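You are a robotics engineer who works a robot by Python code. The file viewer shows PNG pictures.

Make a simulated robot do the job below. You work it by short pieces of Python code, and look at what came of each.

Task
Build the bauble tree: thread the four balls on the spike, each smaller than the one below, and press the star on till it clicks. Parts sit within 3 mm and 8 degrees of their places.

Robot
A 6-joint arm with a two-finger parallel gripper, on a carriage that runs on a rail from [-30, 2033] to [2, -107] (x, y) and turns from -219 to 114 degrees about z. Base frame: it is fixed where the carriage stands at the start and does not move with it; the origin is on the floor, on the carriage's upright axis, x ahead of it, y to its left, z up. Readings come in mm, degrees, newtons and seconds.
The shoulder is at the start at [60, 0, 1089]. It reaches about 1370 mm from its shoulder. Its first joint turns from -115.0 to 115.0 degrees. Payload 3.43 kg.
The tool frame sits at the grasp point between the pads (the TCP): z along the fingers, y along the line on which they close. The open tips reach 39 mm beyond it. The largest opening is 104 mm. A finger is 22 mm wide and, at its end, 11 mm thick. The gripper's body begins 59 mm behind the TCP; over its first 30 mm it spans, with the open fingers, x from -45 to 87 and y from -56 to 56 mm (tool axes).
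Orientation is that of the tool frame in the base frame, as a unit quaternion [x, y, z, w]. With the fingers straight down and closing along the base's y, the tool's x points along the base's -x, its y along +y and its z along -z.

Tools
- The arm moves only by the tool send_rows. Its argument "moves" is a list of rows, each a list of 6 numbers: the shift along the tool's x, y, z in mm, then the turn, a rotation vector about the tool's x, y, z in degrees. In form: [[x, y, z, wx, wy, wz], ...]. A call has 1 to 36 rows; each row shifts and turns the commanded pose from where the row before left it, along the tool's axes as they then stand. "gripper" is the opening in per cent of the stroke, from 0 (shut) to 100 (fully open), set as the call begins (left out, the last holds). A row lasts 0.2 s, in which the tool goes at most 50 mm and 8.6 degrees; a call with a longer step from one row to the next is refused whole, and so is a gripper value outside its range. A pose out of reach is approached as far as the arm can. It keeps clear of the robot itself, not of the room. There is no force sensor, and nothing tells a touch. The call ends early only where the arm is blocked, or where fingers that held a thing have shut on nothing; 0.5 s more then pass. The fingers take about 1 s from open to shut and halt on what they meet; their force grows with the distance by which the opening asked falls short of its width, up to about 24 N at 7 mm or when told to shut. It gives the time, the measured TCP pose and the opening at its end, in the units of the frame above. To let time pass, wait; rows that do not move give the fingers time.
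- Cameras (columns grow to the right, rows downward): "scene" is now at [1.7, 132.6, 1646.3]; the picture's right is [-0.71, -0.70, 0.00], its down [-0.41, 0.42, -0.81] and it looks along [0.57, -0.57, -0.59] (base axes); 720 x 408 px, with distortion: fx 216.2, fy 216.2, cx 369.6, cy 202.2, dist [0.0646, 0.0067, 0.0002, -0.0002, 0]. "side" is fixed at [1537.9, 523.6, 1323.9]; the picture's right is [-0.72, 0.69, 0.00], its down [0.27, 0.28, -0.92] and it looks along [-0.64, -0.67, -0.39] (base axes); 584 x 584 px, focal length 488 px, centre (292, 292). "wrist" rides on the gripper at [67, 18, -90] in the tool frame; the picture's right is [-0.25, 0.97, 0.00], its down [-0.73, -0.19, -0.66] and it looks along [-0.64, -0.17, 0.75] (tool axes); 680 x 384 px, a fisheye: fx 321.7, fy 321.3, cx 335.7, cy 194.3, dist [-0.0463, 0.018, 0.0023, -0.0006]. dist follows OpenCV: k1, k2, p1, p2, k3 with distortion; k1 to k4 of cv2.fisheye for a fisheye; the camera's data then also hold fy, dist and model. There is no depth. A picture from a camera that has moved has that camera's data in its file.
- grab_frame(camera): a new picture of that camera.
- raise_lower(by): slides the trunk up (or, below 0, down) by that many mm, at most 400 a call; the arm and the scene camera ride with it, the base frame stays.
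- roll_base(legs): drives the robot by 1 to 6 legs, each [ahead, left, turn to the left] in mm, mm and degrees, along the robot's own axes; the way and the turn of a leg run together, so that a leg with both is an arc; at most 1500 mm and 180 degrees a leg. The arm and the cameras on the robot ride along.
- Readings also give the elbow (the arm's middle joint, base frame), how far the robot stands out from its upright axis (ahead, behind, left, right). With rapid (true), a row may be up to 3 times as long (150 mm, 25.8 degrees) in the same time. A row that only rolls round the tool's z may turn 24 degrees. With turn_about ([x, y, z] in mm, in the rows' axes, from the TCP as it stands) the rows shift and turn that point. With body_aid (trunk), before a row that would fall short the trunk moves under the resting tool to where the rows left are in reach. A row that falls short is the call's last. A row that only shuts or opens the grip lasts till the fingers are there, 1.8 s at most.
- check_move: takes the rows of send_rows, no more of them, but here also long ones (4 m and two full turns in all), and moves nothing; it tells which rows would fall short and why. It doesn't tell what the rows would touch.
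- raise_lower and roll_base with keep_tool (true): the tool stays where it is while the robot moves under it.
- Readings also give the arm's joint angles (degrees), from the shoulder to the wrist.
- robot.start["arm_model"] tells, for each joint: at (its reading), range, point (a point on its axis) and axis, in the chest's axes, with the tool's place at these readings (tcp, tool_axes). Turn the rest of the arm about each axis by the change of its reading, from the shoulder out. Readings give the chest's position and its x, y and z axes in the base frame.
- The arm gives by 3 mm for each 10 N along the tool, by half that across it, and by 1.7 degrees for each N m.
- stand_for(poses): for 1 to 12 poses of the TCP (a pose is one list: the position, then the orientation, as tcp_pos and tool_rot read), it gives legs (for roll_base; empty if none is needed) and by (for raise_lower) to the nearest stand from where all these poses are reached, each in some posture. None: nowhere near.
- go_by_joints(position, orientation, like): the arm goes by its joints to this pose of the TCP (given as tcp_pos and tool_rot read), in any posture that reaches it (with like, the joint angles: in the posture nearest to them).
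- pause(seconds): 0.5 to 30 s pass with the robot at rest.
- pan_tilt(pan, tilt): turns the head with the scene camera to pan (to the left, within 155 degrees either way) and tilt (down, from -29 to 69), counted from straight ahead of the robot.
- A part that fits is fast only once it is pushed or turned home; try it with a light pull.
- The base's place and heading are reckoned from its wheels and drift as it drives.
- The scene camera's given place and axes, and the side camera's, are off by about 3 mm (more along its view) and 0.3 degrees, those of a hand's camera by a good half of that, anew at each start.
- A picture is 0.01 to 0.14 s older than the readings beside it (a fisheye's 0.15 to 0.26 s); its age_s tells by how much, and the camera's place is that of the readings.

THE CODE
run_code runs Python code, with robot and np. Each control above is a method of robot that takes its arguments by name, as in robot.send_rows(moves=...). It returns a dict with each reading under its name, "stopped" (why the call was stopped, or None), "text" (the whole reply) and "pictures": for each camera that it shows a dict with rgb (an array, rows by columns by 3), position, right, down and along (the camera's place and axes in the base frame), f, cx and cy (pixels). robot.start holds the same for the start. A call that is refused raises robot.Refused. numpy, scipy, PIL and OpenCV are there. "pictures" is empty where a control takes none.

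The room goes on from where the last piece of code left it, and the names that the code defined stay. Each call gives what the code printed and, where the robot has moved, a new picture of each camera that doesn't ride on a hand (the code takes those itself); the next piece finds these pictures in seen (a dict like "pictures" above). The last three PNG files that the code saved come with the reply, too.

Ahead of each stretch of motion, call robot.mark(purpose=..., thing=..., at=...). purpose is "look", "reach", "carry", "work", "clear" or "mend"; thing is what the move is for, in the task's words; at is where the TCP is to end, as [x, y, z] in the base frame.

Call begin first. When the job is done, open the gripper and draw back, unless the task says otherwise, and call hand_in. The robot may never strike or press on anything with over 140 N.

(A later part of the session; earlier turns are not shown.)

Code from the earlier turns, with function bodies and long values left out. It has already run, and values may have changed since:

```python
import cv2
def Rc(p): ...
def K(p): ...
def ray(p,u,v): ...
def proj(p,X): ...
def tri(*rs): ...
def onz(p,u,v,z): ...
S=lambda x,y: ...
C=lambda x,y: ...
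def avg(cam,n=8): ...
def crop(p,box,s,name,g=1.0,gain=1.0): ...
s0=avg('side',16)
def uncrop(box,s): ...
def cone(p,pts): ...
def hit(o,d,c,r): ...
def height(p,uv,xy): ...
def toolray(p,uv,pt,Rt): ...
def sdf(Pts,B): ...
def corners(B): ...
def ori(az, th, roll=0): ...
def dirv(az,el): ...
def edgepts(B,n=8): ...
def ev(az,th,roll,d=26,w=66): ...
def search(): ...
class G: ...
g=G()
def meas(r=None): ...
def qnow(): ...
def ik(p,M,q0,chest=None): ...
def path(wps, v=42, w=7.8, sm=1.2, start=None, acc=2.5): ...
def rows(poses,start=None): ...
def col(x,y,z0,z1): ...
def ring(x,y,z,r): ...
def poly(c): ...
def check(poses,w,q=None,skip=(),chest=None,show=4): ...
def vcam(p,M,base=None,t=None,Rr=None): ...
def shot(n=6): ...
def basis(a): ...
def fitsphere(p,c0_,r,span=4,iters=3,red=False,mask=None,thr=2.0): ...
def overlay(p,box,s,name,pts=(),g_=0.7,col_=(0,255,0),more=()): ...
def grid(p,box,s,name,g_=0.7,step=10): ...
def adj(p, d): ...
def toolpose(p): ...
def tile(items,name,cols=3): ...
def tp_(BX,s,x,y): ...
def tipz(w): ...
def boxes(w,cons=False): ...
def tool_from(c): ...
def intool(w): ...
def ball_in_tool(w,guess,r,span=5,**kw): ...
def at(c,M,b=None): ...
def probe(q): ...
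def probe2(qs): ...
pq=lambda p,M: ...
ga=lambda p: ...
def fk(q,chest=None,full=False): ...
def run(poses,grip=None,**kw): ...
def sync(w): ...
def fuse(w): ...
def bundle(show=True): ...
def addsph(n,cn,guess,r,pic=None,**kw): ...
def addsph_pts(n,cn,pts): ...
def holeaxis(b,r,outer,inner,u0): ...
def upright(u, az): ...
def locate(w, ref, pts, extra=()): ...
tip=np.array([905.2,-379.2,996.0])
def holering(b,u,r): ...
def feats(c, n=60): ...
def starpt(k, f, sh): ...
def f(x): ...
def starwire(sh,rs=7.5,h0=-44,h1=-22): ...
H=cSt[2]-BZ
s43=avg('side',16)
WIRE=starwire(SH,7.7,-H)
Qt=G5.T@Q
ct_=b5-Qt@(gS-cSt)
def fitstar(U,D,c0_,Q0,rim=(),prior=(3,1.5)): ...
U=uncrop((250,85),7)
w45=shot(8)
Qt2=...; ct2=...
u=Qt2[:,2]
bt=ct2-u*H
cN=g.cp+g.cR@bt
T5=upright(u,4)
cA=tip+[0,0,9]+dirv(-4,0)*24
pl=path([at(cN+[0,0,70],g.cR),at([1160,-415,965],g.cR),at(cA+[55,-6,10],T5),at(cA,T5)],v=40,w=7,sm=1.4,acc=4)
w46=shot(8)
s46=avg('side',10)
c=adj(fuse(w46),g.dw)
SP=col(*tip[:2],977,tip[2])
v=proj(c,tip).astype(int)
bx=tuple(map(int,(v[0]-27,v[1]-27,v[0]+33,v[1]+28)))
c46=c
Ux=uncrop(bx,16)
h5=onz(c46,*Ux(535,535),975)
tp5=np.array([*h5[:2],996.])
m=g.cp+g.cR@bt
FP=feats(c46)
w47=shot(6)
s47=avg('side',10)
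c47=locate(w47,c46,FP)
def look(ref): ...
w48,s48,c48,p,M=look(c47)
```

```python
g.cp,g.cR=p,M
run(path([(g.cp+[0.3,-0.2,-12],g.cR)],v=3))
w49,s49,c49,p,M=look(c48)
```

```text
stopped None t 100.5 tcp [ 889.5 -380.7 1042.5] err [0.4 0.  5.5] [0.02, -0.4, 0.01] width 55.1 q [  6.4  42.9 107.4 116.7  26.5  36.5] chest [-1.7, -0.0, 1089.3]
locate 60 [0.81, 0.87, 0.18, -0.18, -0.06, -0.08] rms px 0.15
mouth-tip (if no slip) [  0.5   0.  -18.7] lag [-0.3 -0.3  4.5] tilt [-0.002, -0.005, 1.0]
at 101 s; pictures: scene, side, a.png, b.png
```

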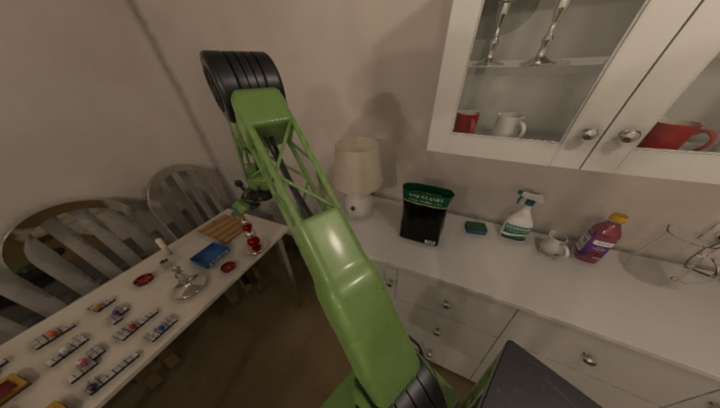

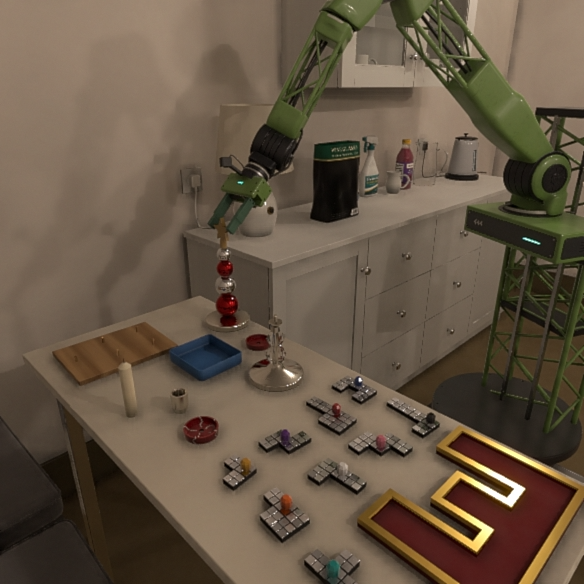

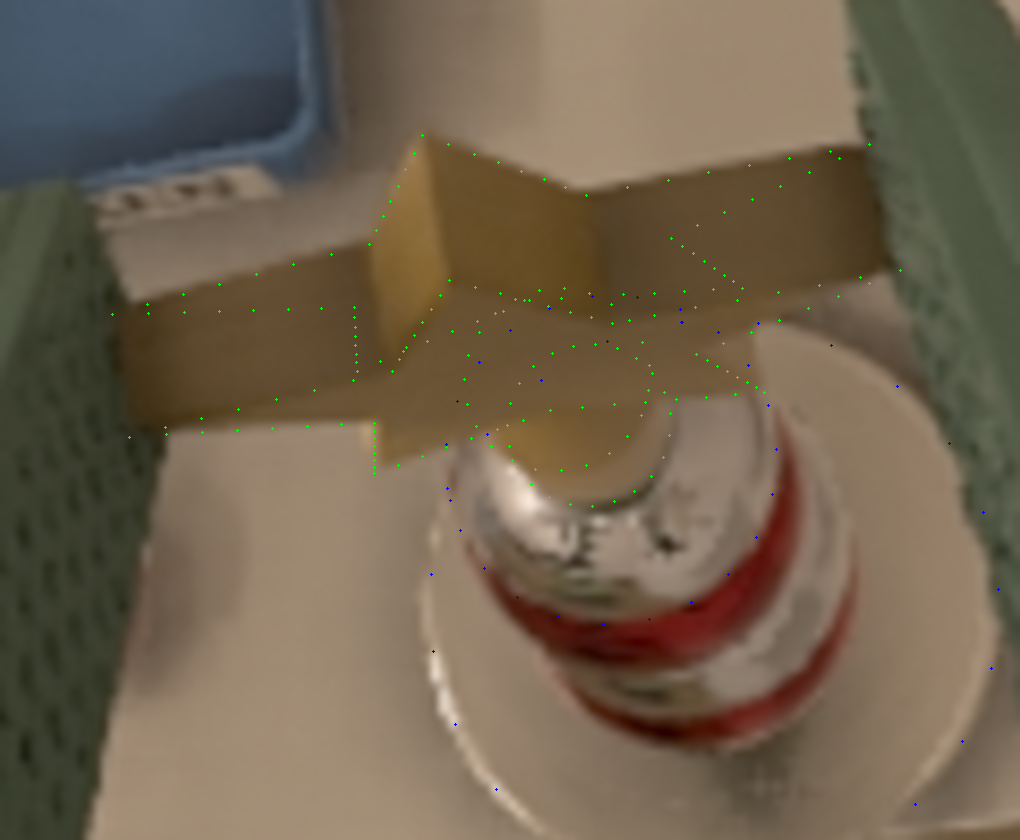

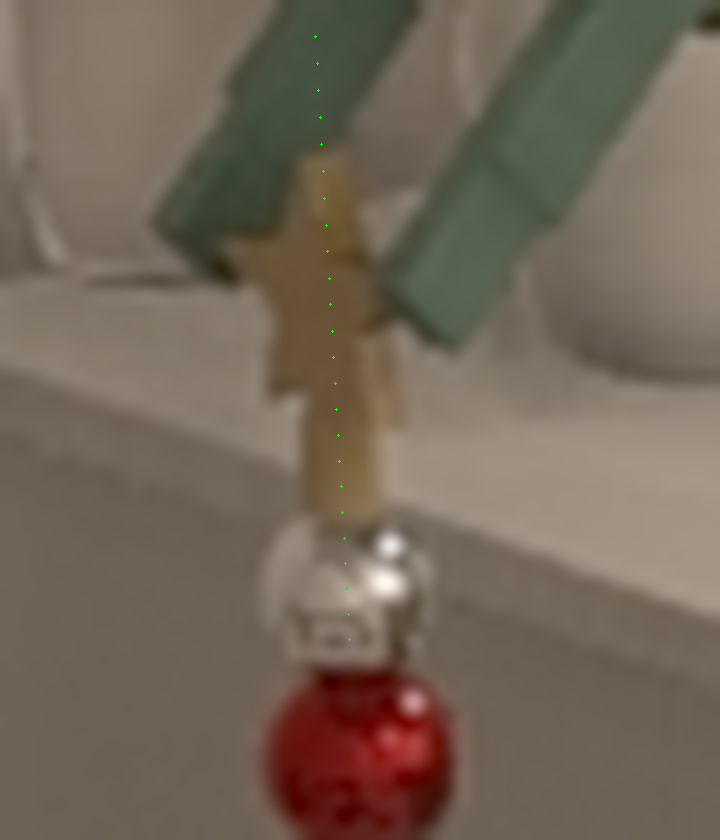

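```python
p49=p.copy()
run(path([(g.cp+[0.2,0,-2.5],g.cR)],v=2))
w50,s50,c50,p,M=look(c49); print('advance',p-p49); p50=p.copy()
```

```text
stopped None t 101.2 tcp [ 889.3 -380.7 1042.4] err [0.  0.  7.9] [-0.03, -0.76, -0.15] width 55.1 q [  6.4  43.  107.5 117.2  26.8  35.9] chest [-1.7, 0.1, 1089.2]
locate 60 [0.02, 1.05, -0.12, -0.3, -0.01, -0.04] rms px 0.11
mouth-tip (if no slip) [  0.4  -0.1 -18.5] lag [-0.8 -0.4  7.1] tilt [-0.007, -0.004, 1.0]
advance [-0.3 -0.1  0.1]
at 101 s; pictures: scene, side, a.png, b.png
```

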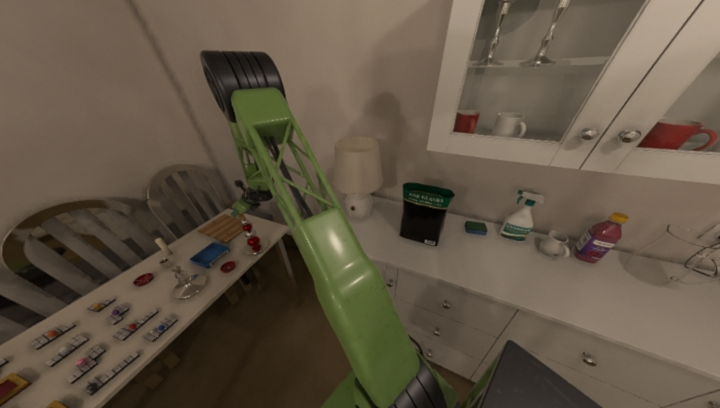

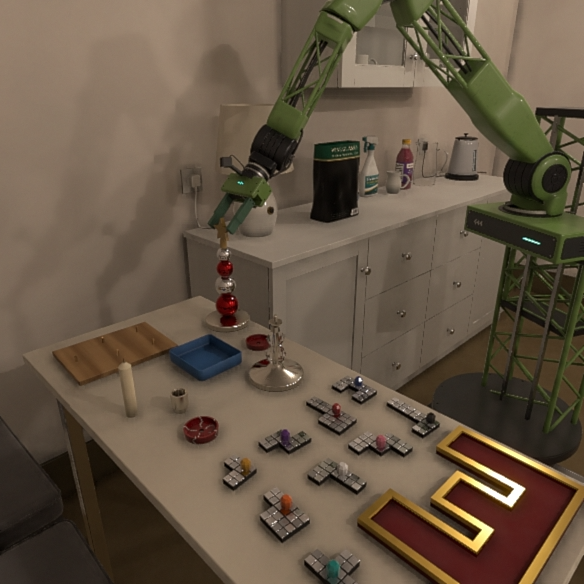

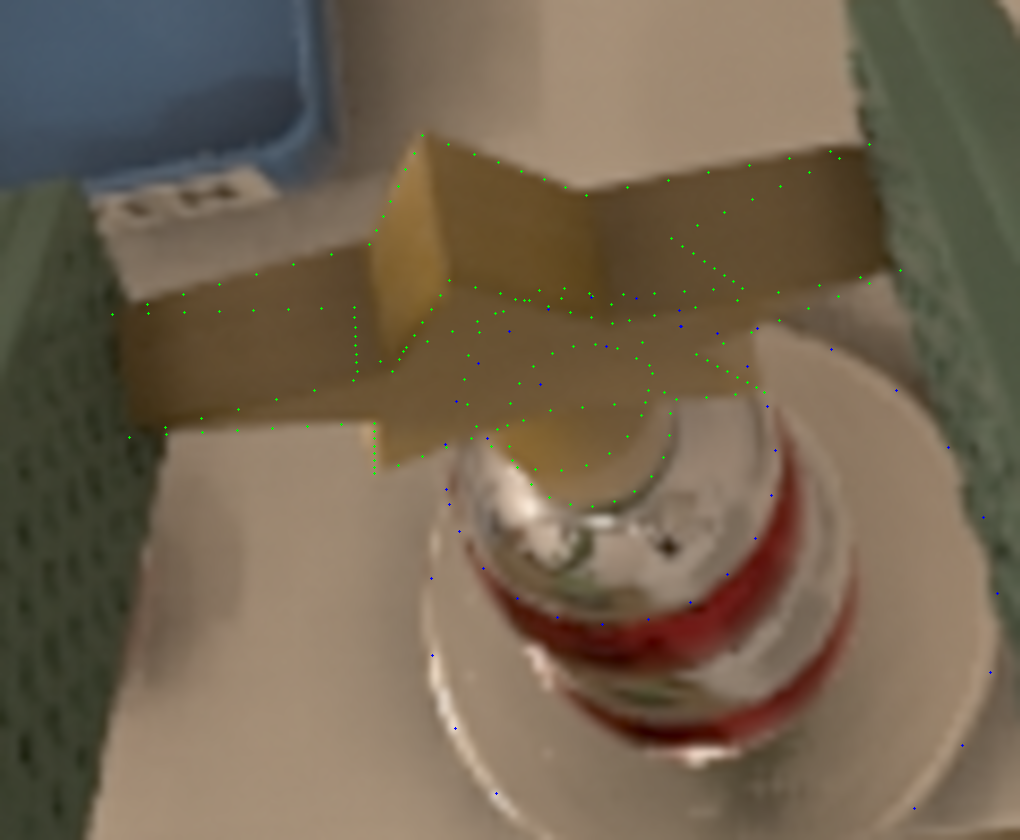

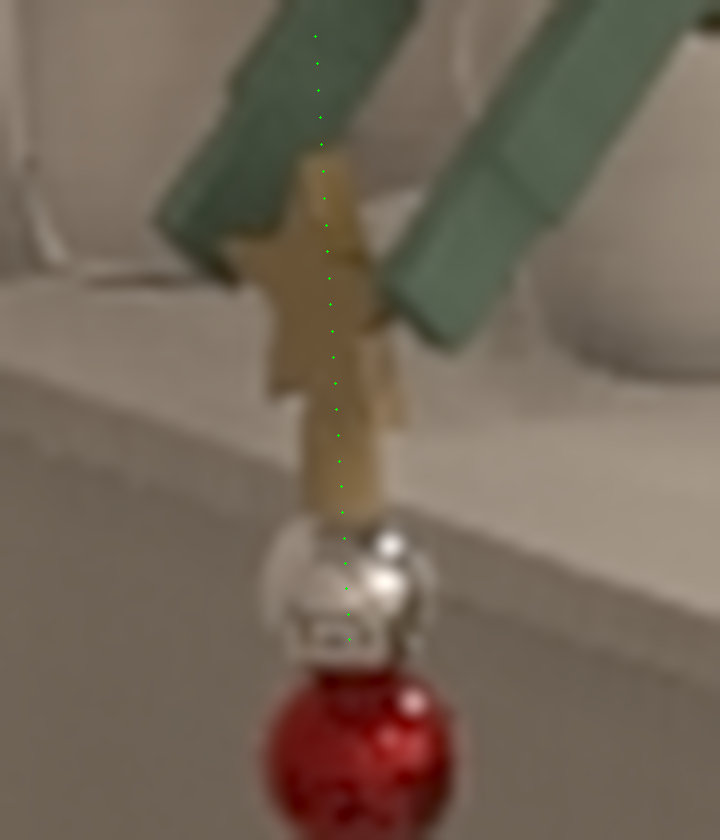

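```python
robot.mark(purpose='work',thing='star (light pull to check the click)',at=[float(x) for x in p50+[0,0,2]])
run(path([(g.cp+[-0.5,0.2,9.4],g.cR)],v=3))
w51,s51,c51,p,M=look(c50); print('rise of hand',p-p50)
def shift(a,b,box):
    A_=a['f32'][box[1]:box[3],box[0]:box[2]].mean(2);B2=b['f32'][box[1]:box[3],box[0]:box[2]].mean(2)
    Wm=np.eye(2,3,dtype=np.float32); _,Wm=cv2.findTransformECC(A_,B2,Wm,cv2.MOTION_TRANSLATION,(3,100,1e-6),None,1); return (Wm[:,2]*2.4).round(2).tolist()
for nm,box in [('hand',(222,168,275,205)),('star',(216,226,229,242)),('ball2',(214,275,238,296)),('ball1',(214,293,240,316)),('base',(203,320,252,335))]:
    print(nm,'48->50',shift(s48,s50,box) if nm in('hand',) else '', '50->51',shift(s50,s51,box))
```

```text
stopped None t 102.5 tcp [ 889.5 -380.9 1042.6] err [ 0.7 -0.4 -1.3] [0.05, -0.04, -0.1] width 55.1 q [  6.4  42.8 107.3 115.9  26.2  37.3] chest [0.7, -1.2, 1089.6]
locate 60 [0.13, 1.75, -0.14, 0.0, 0.15, -0.09] rms px 0.15
mouth-tip (if no slip) [  0.3  -0.2 -18.3] lag [-0.  -0.6 -1.9] tilt [0.0, -0.002, 1.0]
rise of hand [ 0.3 -0.   0.4]
hand 48->50 [0.33000001311302185, 8.369999885559082] 50->51 [-0.699999988079071, -0.6800000071525574]
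star 48->50  50->51 [-0.029999999329447746, -0.07000000029802322]
ball2 48->50  50->51 [0.07000000029802322, -0.18000000715255737]
ball1 48->50  50->51 [0.029999999329447746, -0.05999999865889549]
base 48->50  50->51 [0.1899999976158142, -0.05000000074505806]
at 103 s; pictures: scene, side, a.png, b.png
```

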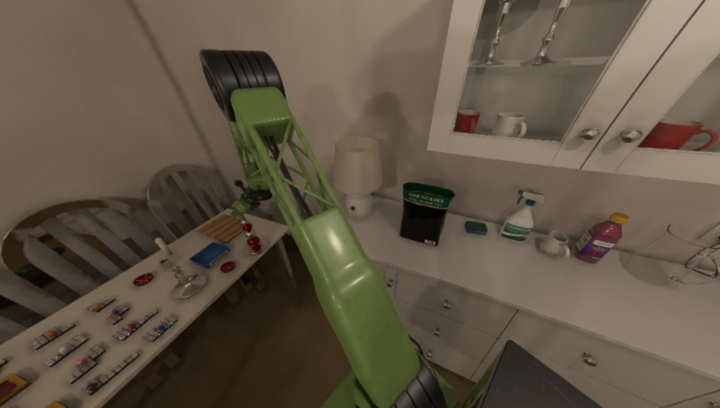

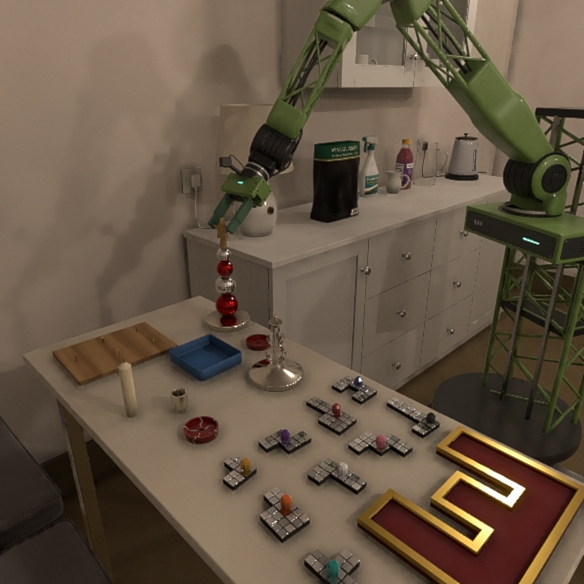

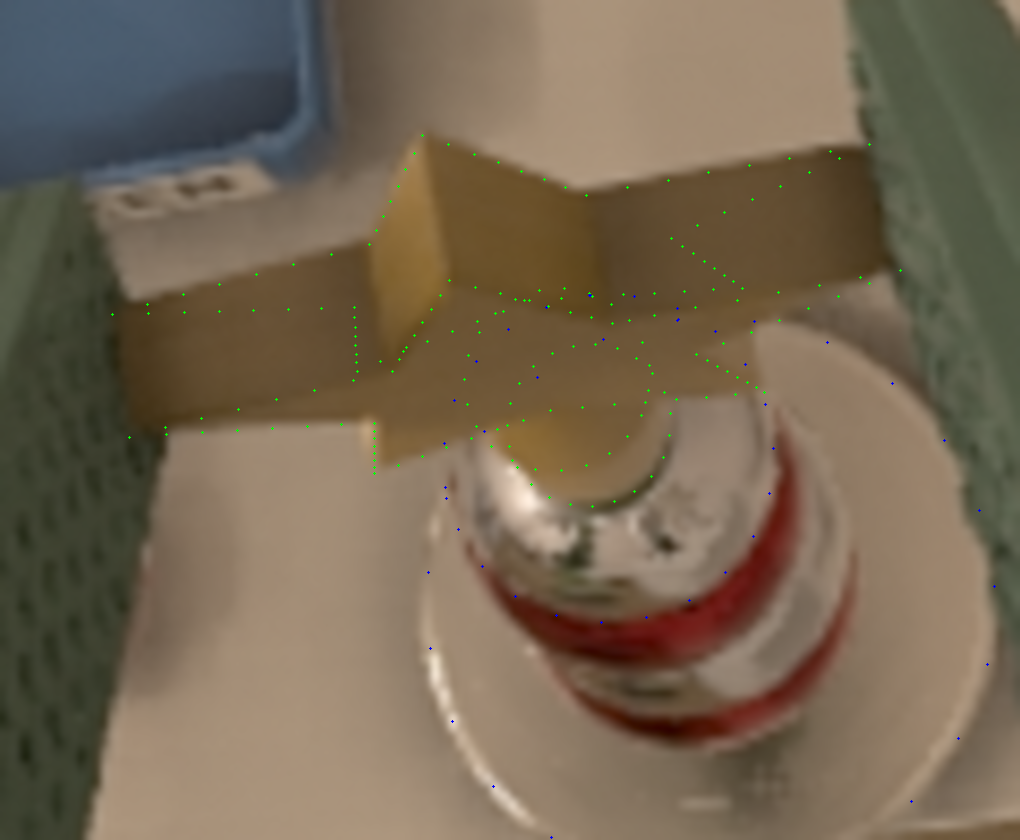

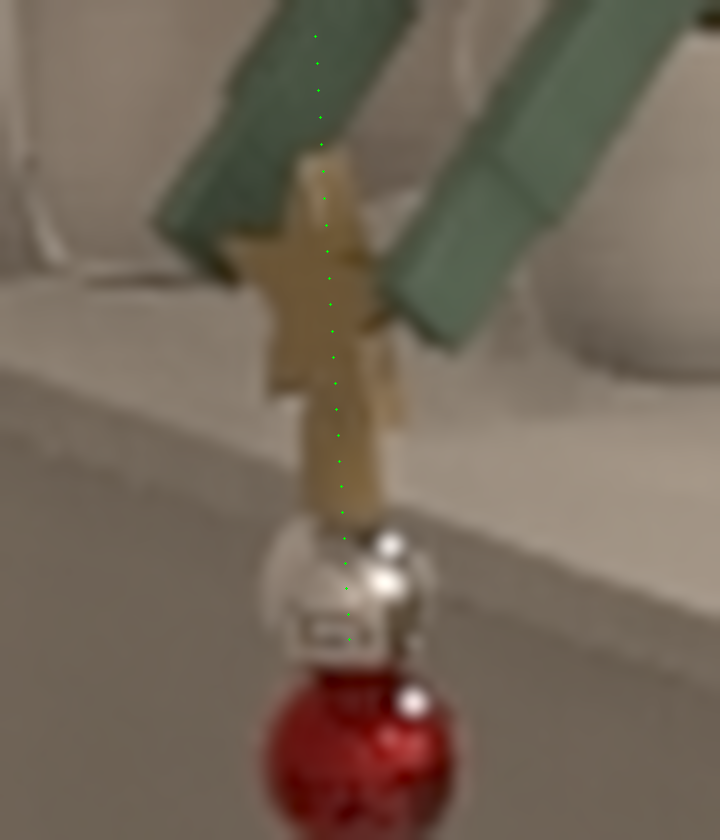

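```python
run([(g.cp+[-0.2,0,1.5],g.cR)])
w52,s52,c52,p,M=look(c51); print('rise of hand',p-p50)
for nm,box in [('hand',(222,168,275,205)),('star',(216,226,229,242)),('ball2',(214,275,238,296)),('ball1',(214,293,240,316)),('base',(203,320,252,335))]:
    print(nm,'50->52',shift(s50,s52,box))
```

```text
stopped None t 103.2 tcp [ 889.2 -380.8 1045.7] err [ 0.6 -0.3  0.3] [-0.06, -0.04, -0.15] width 55.1 q [  6.3  42.5 107.3 115.6  26.1  37.6] chest [0.3, -1.1, 1089.9]
locate 60 [0.2, 0.64, 0.09, -0.14, -0.0, -0.11] rms px 0.13
mouth-tip (if no slip) [  0.3  -0.  -14.6] lag [ 0.3 -0.4  0.3] tilt [0.002, -0.003, 1.0]
rise of hand [0.4 0.1 4.1]
hand 50->52 [0.12999999523162842, -5.0]
star 50->52 [0.3499999940395355, -3.8399999141693115]
ball2 50->52 [0.07999999821186066, -0.10999999940395355]
ball1 50->52 [0.05999999865889549, 0.009999999776482582]
base 50->52 [0.30000001192092896, -0.03999999910593033]
at 103 s; pictures: scene, side, a.png, b.png
```

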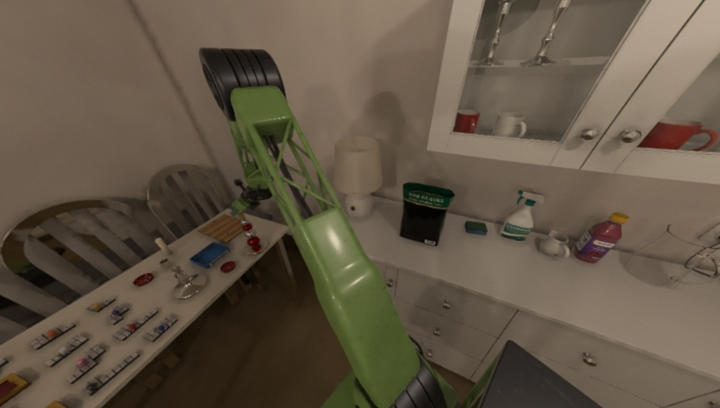

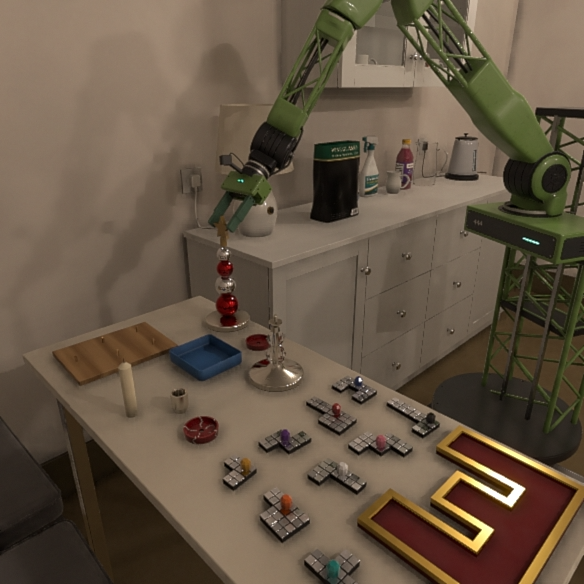

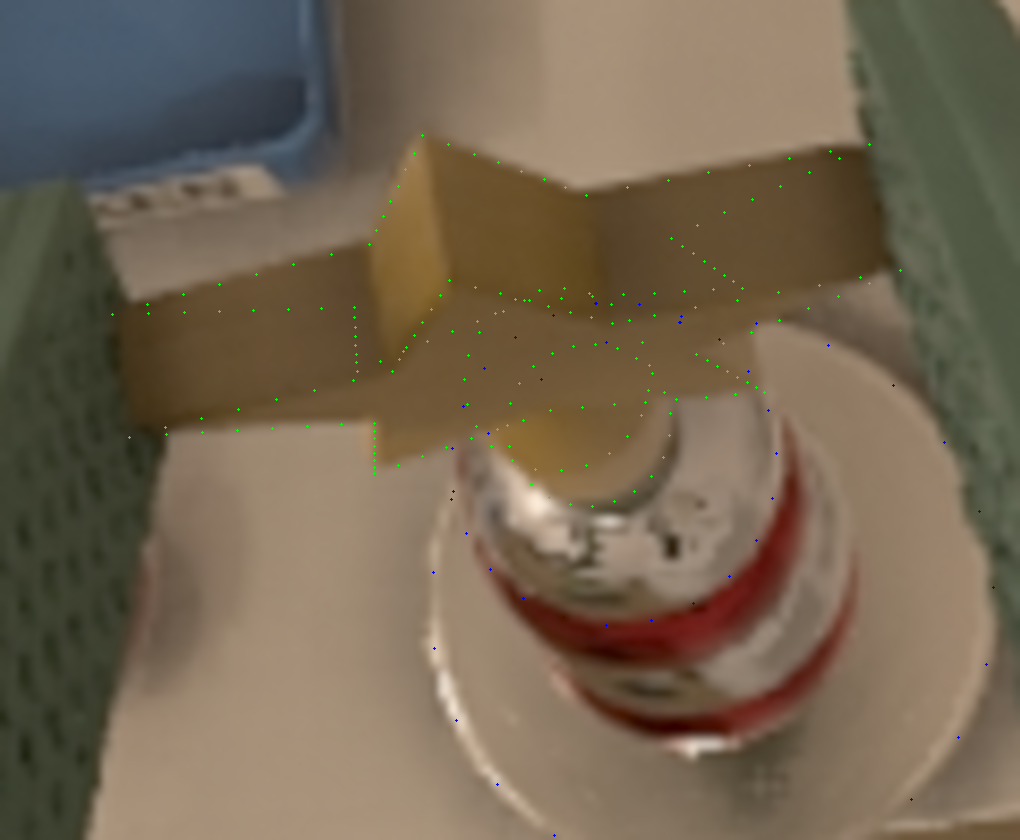

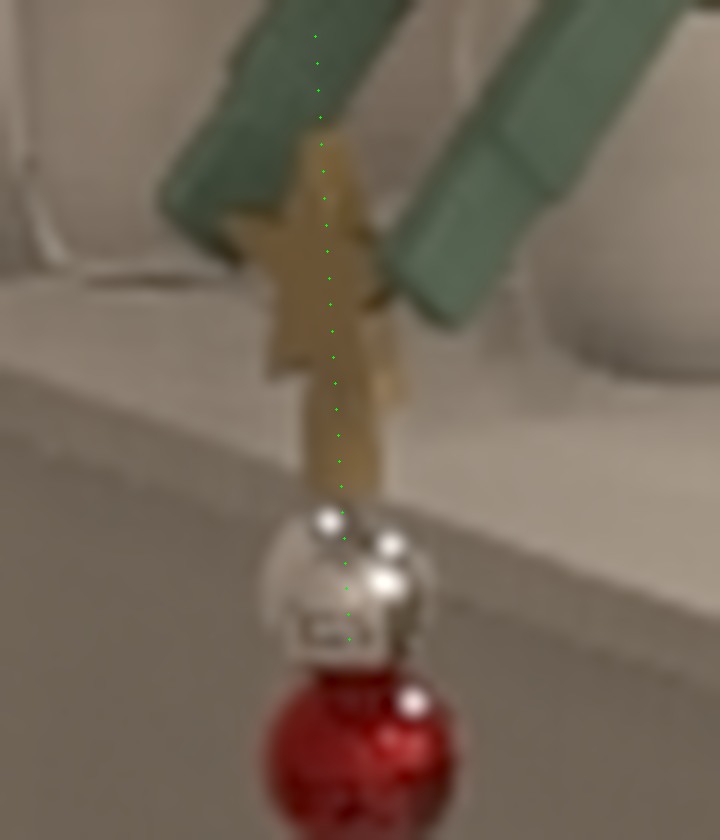

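```python
g.cp,g.cR=p,M
robot.mark(purpose='mend',thing='star (lift clear, then press it home again)',at=[float(x) for x in p50])
run(path([(g.cp+[0,0,23],g.cR)],v=8))
w53,s53,c53,p,M=look(c47)
```

```text
stopped None t 104.8 tcp [ 890.4 -380.3 1070.2] err [1.6 0.7 1.5] [0.01, -0.08, -0.17] width 55.1 q [  6.3  40.9 106.9 111.6  25.2  42. ] chest [0.3, -1.0, 1089.9]
locate 60 [0.91, 1.13, 0.97, -0.18, 0.01, -0.08] rms px 0.11
mouth-tip (if no slip) [0.2 0.2 8.6] lag [-0.   0.2  0.2] tilt [0.002, -0.003, 1.0]
at 105 s; pictures: scene, side, a.png, b.png
```

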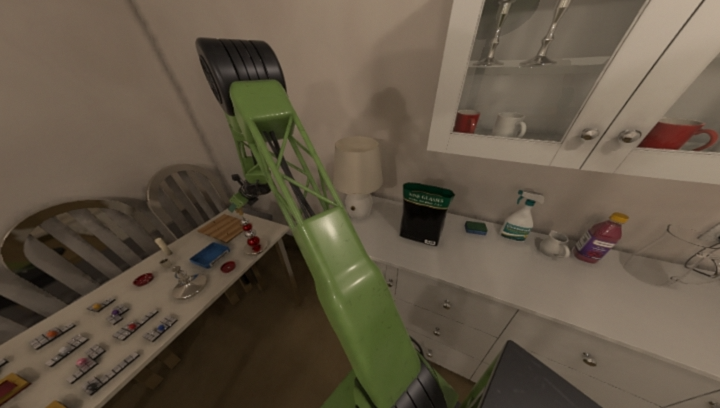

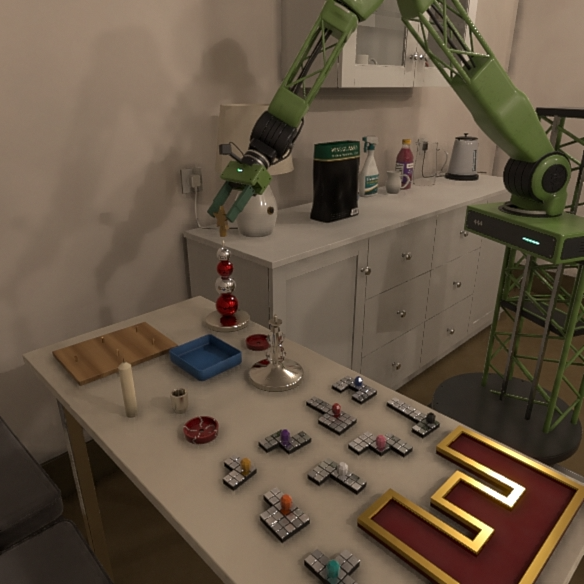

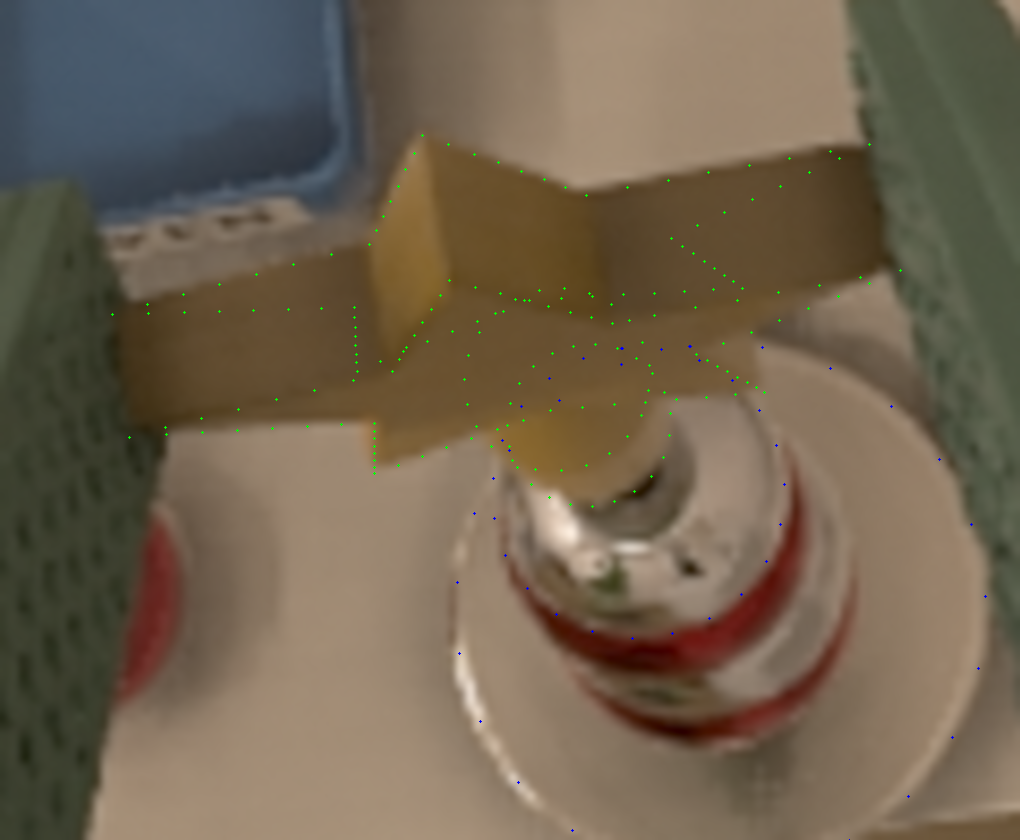

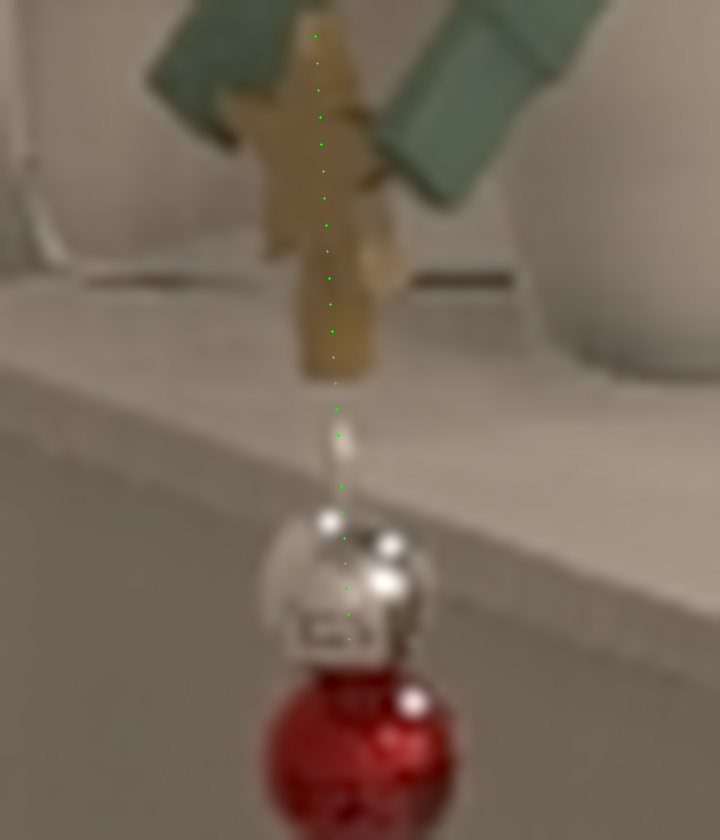

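```python
g.cp,g.cR=p,M
robot.mark(purpose='work',thing='star (press it home)',at=[float(x) for x in p50])
run(path([(g.cp+[0,0,-19.6],g.cR)],v=5))
w54,s54,c54,p,M=look(c48)
assert np.linalg.norm(p-g.cp)<2
run(path([(g.cp+[0.5,0,-14.5],g.cR)],v=3))
w55,s55,c55,p,M=look(c50); print('against first seat',p-p50,'star shift',shift(s50,s55,(216,226,229,242)))
```

```text
stopped None t 106.5 tcp [ 888.1 -381.9 1050.7] err [-0.7 -1.2  1.4] [-0.01, -0.12, -0.17] width 55.1 q [  6.4  42.2 107.2 114.8  25.9  38.5] chest [0.3, -1.0, 1089.9]
locate 60 [-0.32, -0.16, 0.72, -0.17, -0.04, -0.1] rms px 0.1
mouth-tip (if no slip) [  0.2  -0.4 -10.1] lag [-0.1 -0.7  0.9] tilt [0.002, -0.004, 1.0]
stopped None t 108.2 tcp [ 890.3 -380.7 1041.3] err [1.  0.  6.5] [0.02, -0.74, -0.16] width 55.1 q [  6.4  43.  107.5 117.4  26.8  35.7] chest [-0.8, -1.0, 1089.6]
locate 60 [0.55, 1.33, -0.27, -0.37, 0.02, -0.11] rms px 0.1
mouth-tip (if no slip) [  0.4  -0.1 -18.8] lag [-0.8 -0.3  6.6] tilt [-0.005, -0.004, 1.0]
against first seat [ 0.   0.  -0.2] star shift [0.05000000074505806, -0.05000000074505806]
at 108 s; pictures: scene, side, a.png, b.png
```

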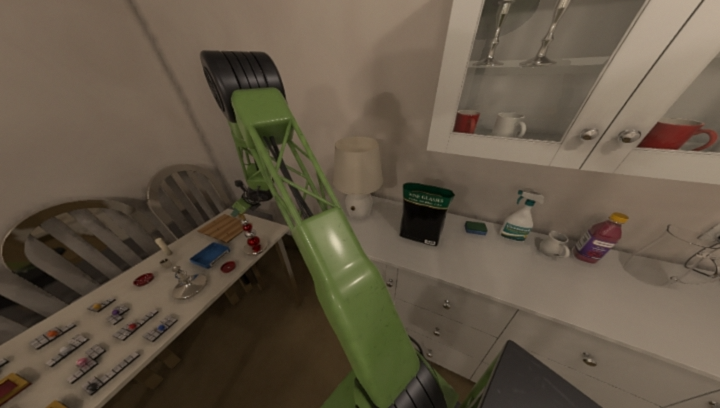

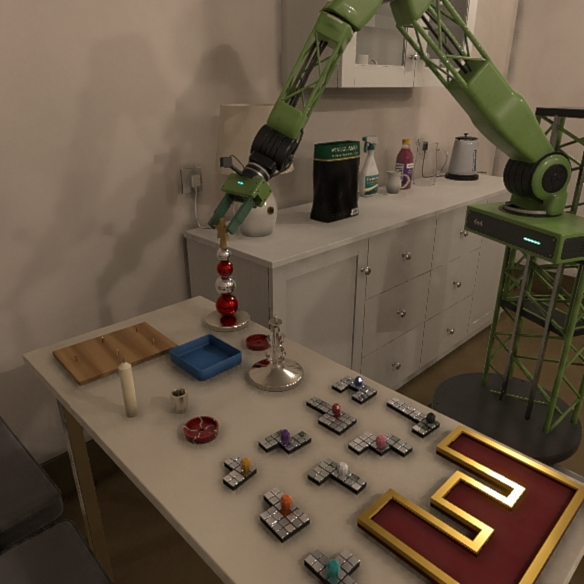

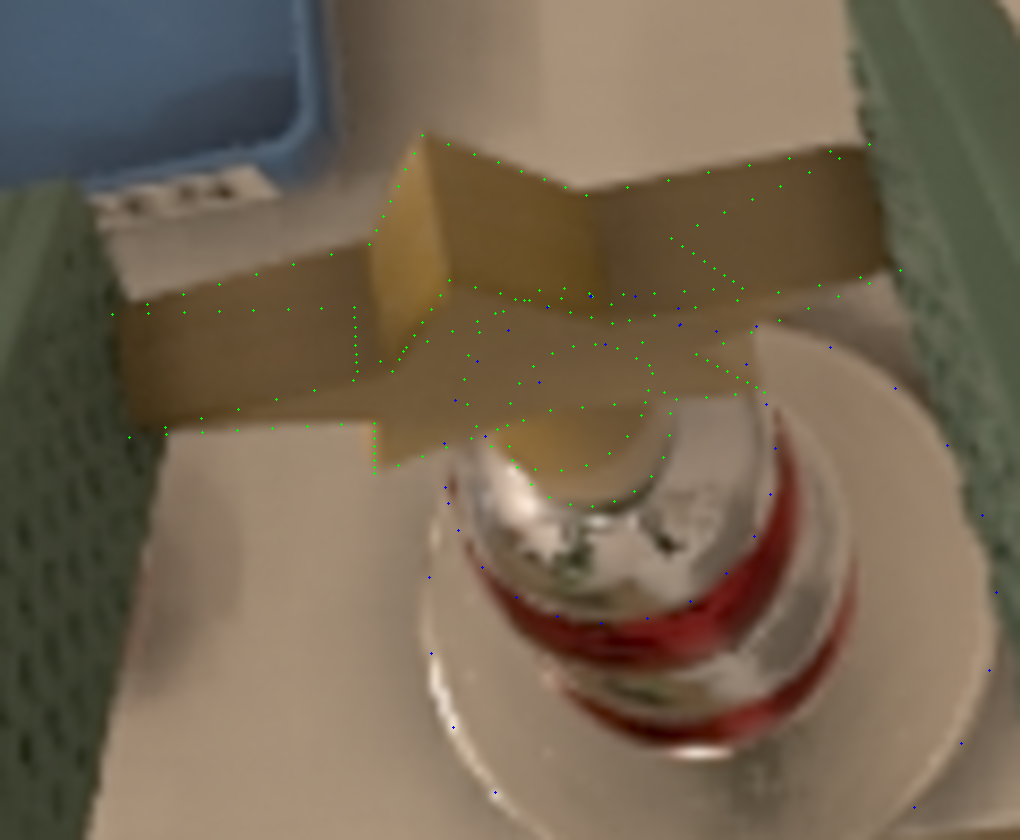

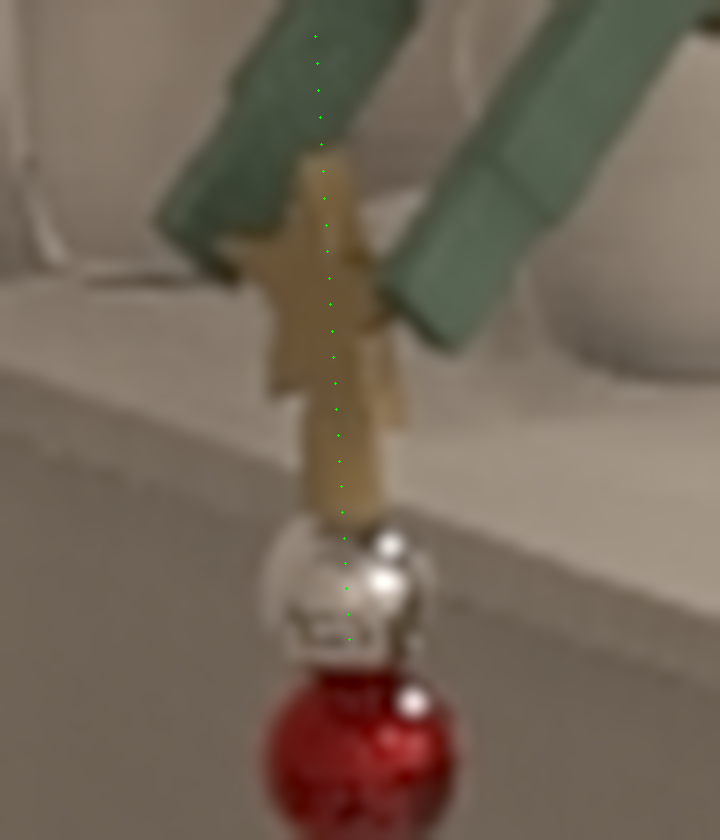

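```python
robot.mark(purpose='work',thing='star (light pull to check the click)',at=[float(x) for x in p50+[0,0,1.5]])
run(path([(g.cp+[-0.5,0.1,8.6],g.cR)],v=3))
w56,s56,c56,p,M=look(c55); print('rise of hand',p-p50,'star shift',shift(s55,s56,(216,226,229,242)),'base',shift(s55,s56,(203,320,252,335)))
```

```text
stopped None t 109.7 tcp [ 890.5 -381.4 1041.1] err [ 1.7 -0.8 -2.3] [-0.01, 0.03, -0.17] width 55.1 q [  6.3  42.8 107.3 115.9  26.   37.3] chest [0.4, 0.0, 1089.1]
locate 60 [0.43, 1.36, -0.17, 0.03, 0.01, -0.18] rms px 0.12
mouth-tip (if no slip) [  0.7   0.1 -18.8] lag [ 0.4 -0.2 -2. ] tilt [0.001, -0.002, 1.0]
rise of hand [ 0.8  0.3 -0.2] star shift [-0.3700000047683716, -0.05999999865889549] base [-0.07999999821186066, -0.019999999552965164]
at 110 s; pictures: scene, side, a.png, b.png
```

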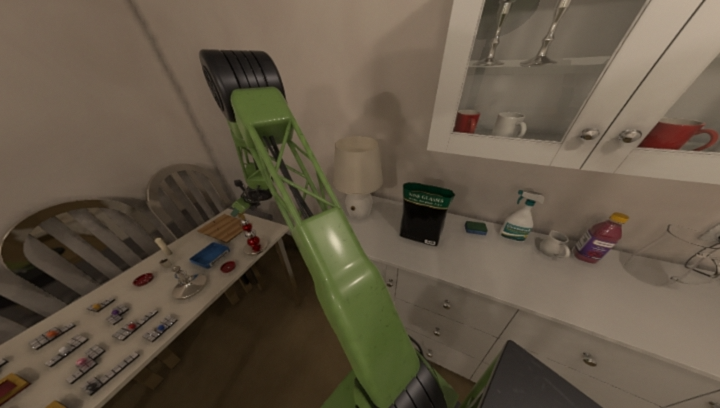

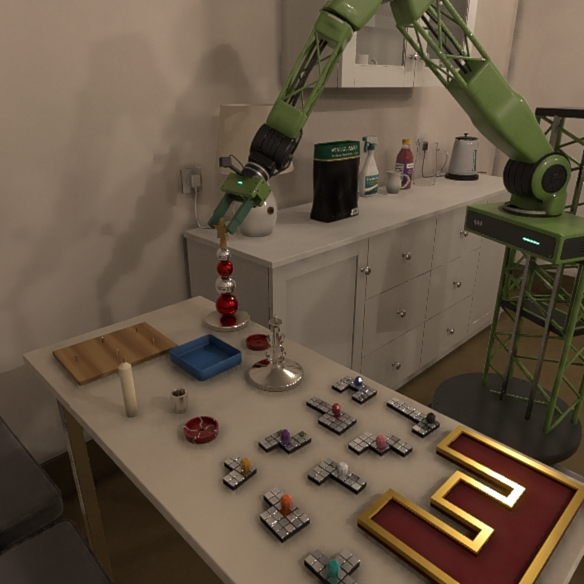

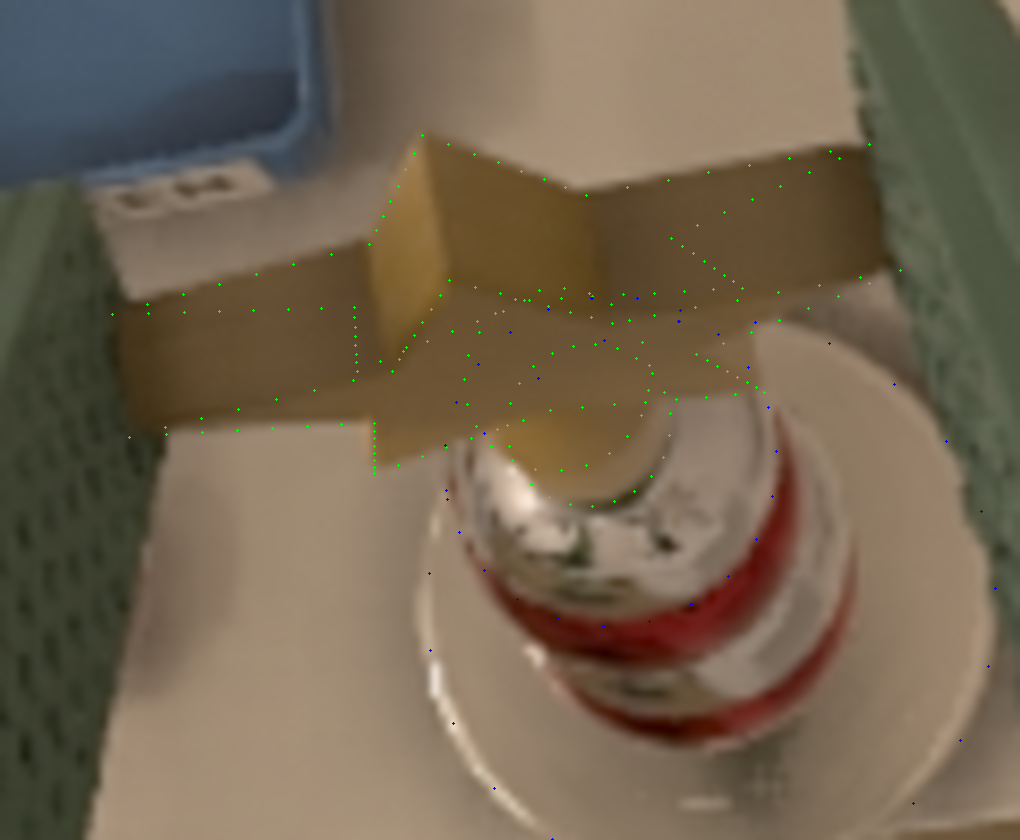

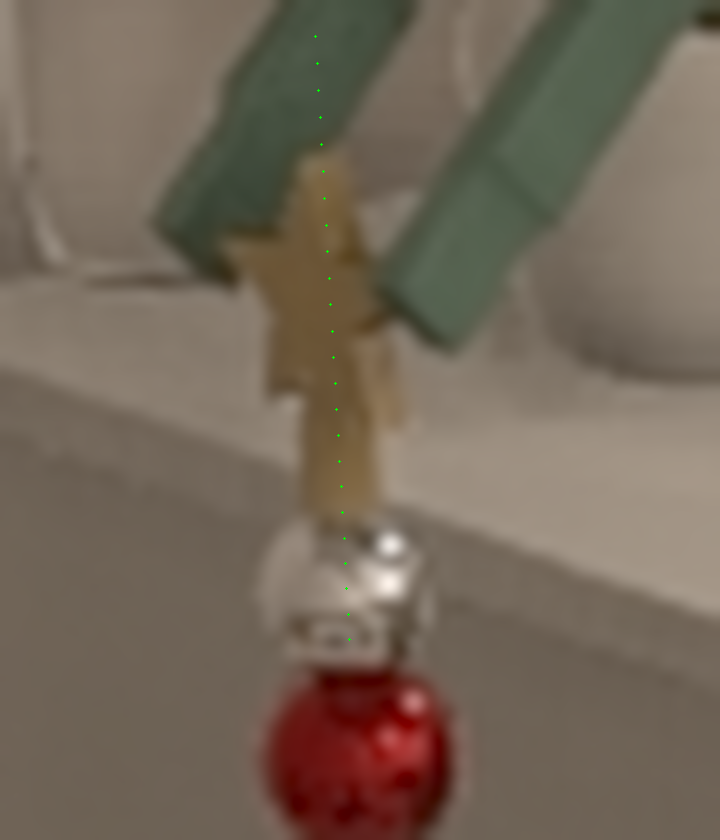

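```python
end=g.cp+[-85,-4,105]
robot.mark(purpose='clear',thing='star',at=[float(x) for x in end])
run([(g.cp+[-0.3,0,-2.2],g.cR)])
run([(g.cp,g.cR)],grip=76)
w57=shot(4)
pl=path([(end,g.cR)],v=32); check(pl,90,skip=('star',),show=0)
run(pl,grip=104)
w58=shot(8); s58=avg('side',16)
print('star',shift(s55,s58,(219,236,228,246)),'base',shift(s43,s58,(203,320,252,335)))
for nm,box in [('candle',(114,366,140,398)),('cup',(168,385,194,416)),('tray',(172,352,245,382)),('stick',(245,350,306,395)),('dish',(180,412,222,447))]: print(nm,shift(s0,s58,box))
crop(s58,(185,205,275,340),8,'a.png',0.7)
crop(w58,(0,0,680,384),2,'b.png',0.7)
```

```text
stopped None t 110.2 tcp [ 889.1 -381.5 1042.2] err [ 0.6 -0.9  1. ] [-0.0, -0.23, -0.17] width 55.1 q [  6.3  42.8 107.5 116.7  26.3  36.4] chest [0.3, 0.0, 1089.3]
stopped None t 111.0 tcp [ 889.2 -381.5 1042.1] err [ 0.7 -0.9  0.9] [-0.09, -0.34, 0.04] width 75.5 q [  6.3  42.8 107.5 116.8  26.3  36.4] chest [0.2, 0.2, 1089.3]
6 [ 803.8 -384.6 1148.4] [ 10.   31.9 114.  103.3  26.5  47.7] 
n 7 max joint step 3.0 {'spike': (45, 0, 'hand'), 'S3': (52, 0, 'hand')}
stopped None t 112.9 tcp [ 803.9 -384.9 1147.9] err [ 0.1 -0.3 -0.5] [-0.09, -0.34, 0.04] width 103.6 q [  9.9  32.  114.2 104.7  26.6  46.4] chest [0.2, 0.1, 1089.3]
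star [-0.33000001311302185, 0.05999999865889549] base [-0.05999999865889549, 0.05999999865889549]
candle [-0.550000011920929, -0.009999999776482582]
cup [-0.03999999910593033, 0.09000000357627869]
tray [0.2199999988079071, 0.03999999910593033]
stick [-0.14000000059604645, 0.17000000178813934]
dish [-0.05000000074505806, -0.05999999865889549]
at 113 s; pictures: scene, side, a.png, b.png
```

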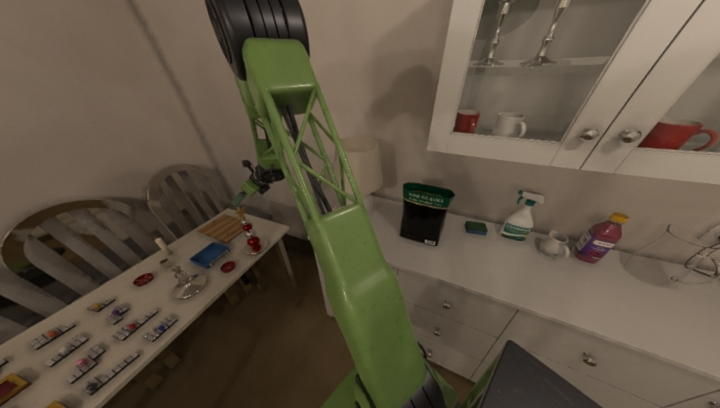

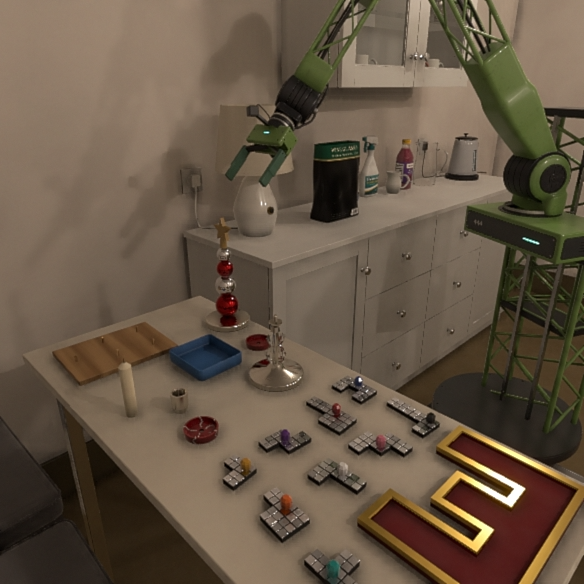

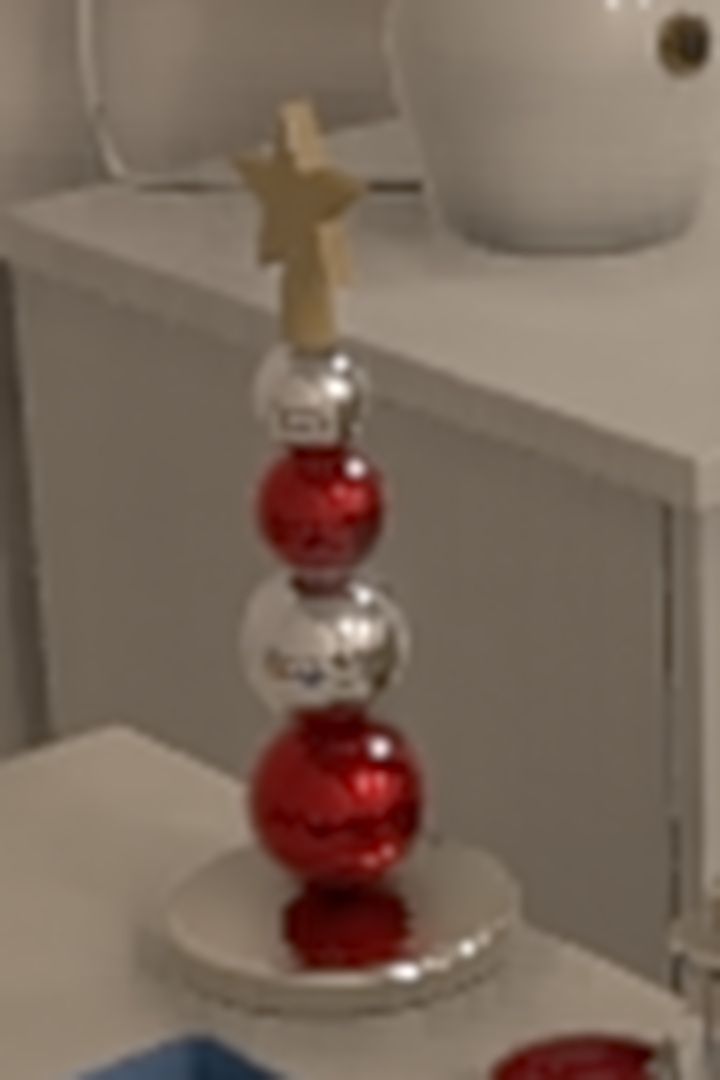

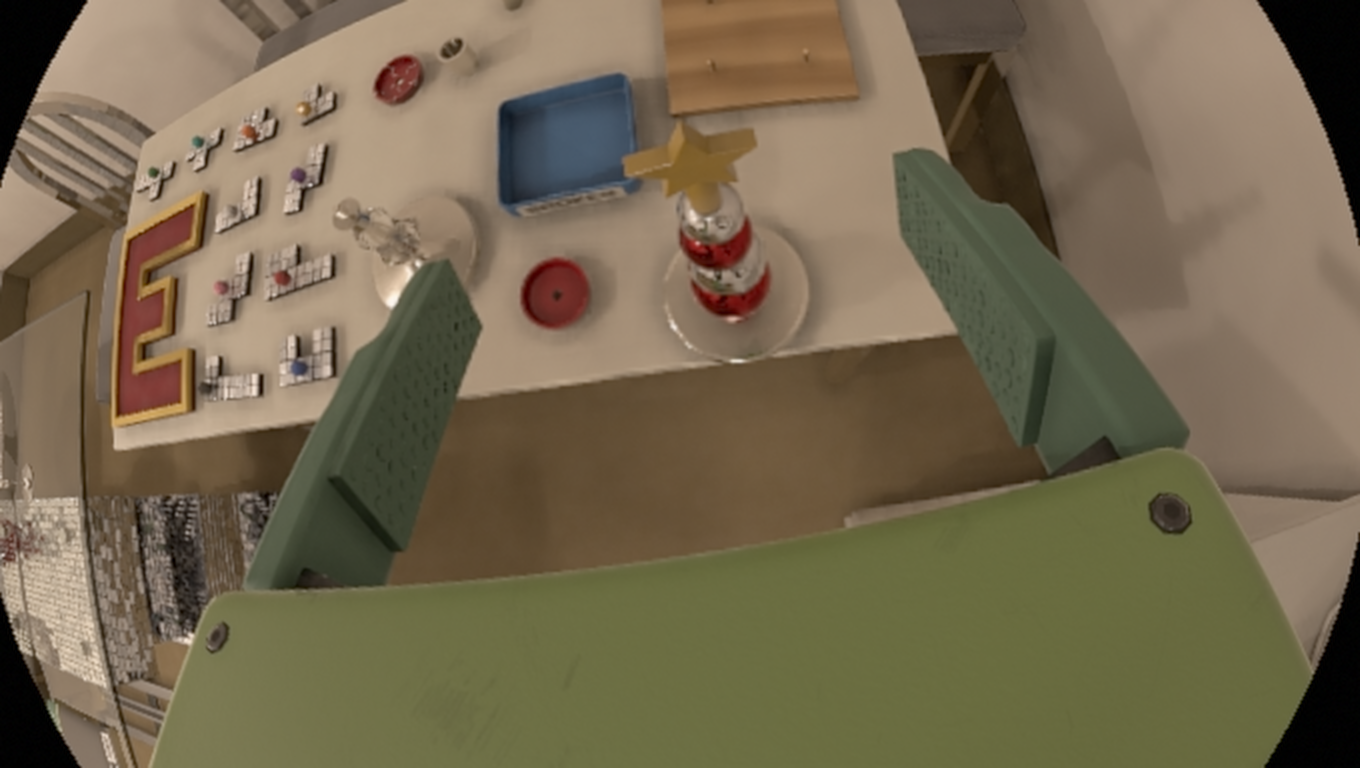

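Request:
hand_in()

```text
Handed in.
```

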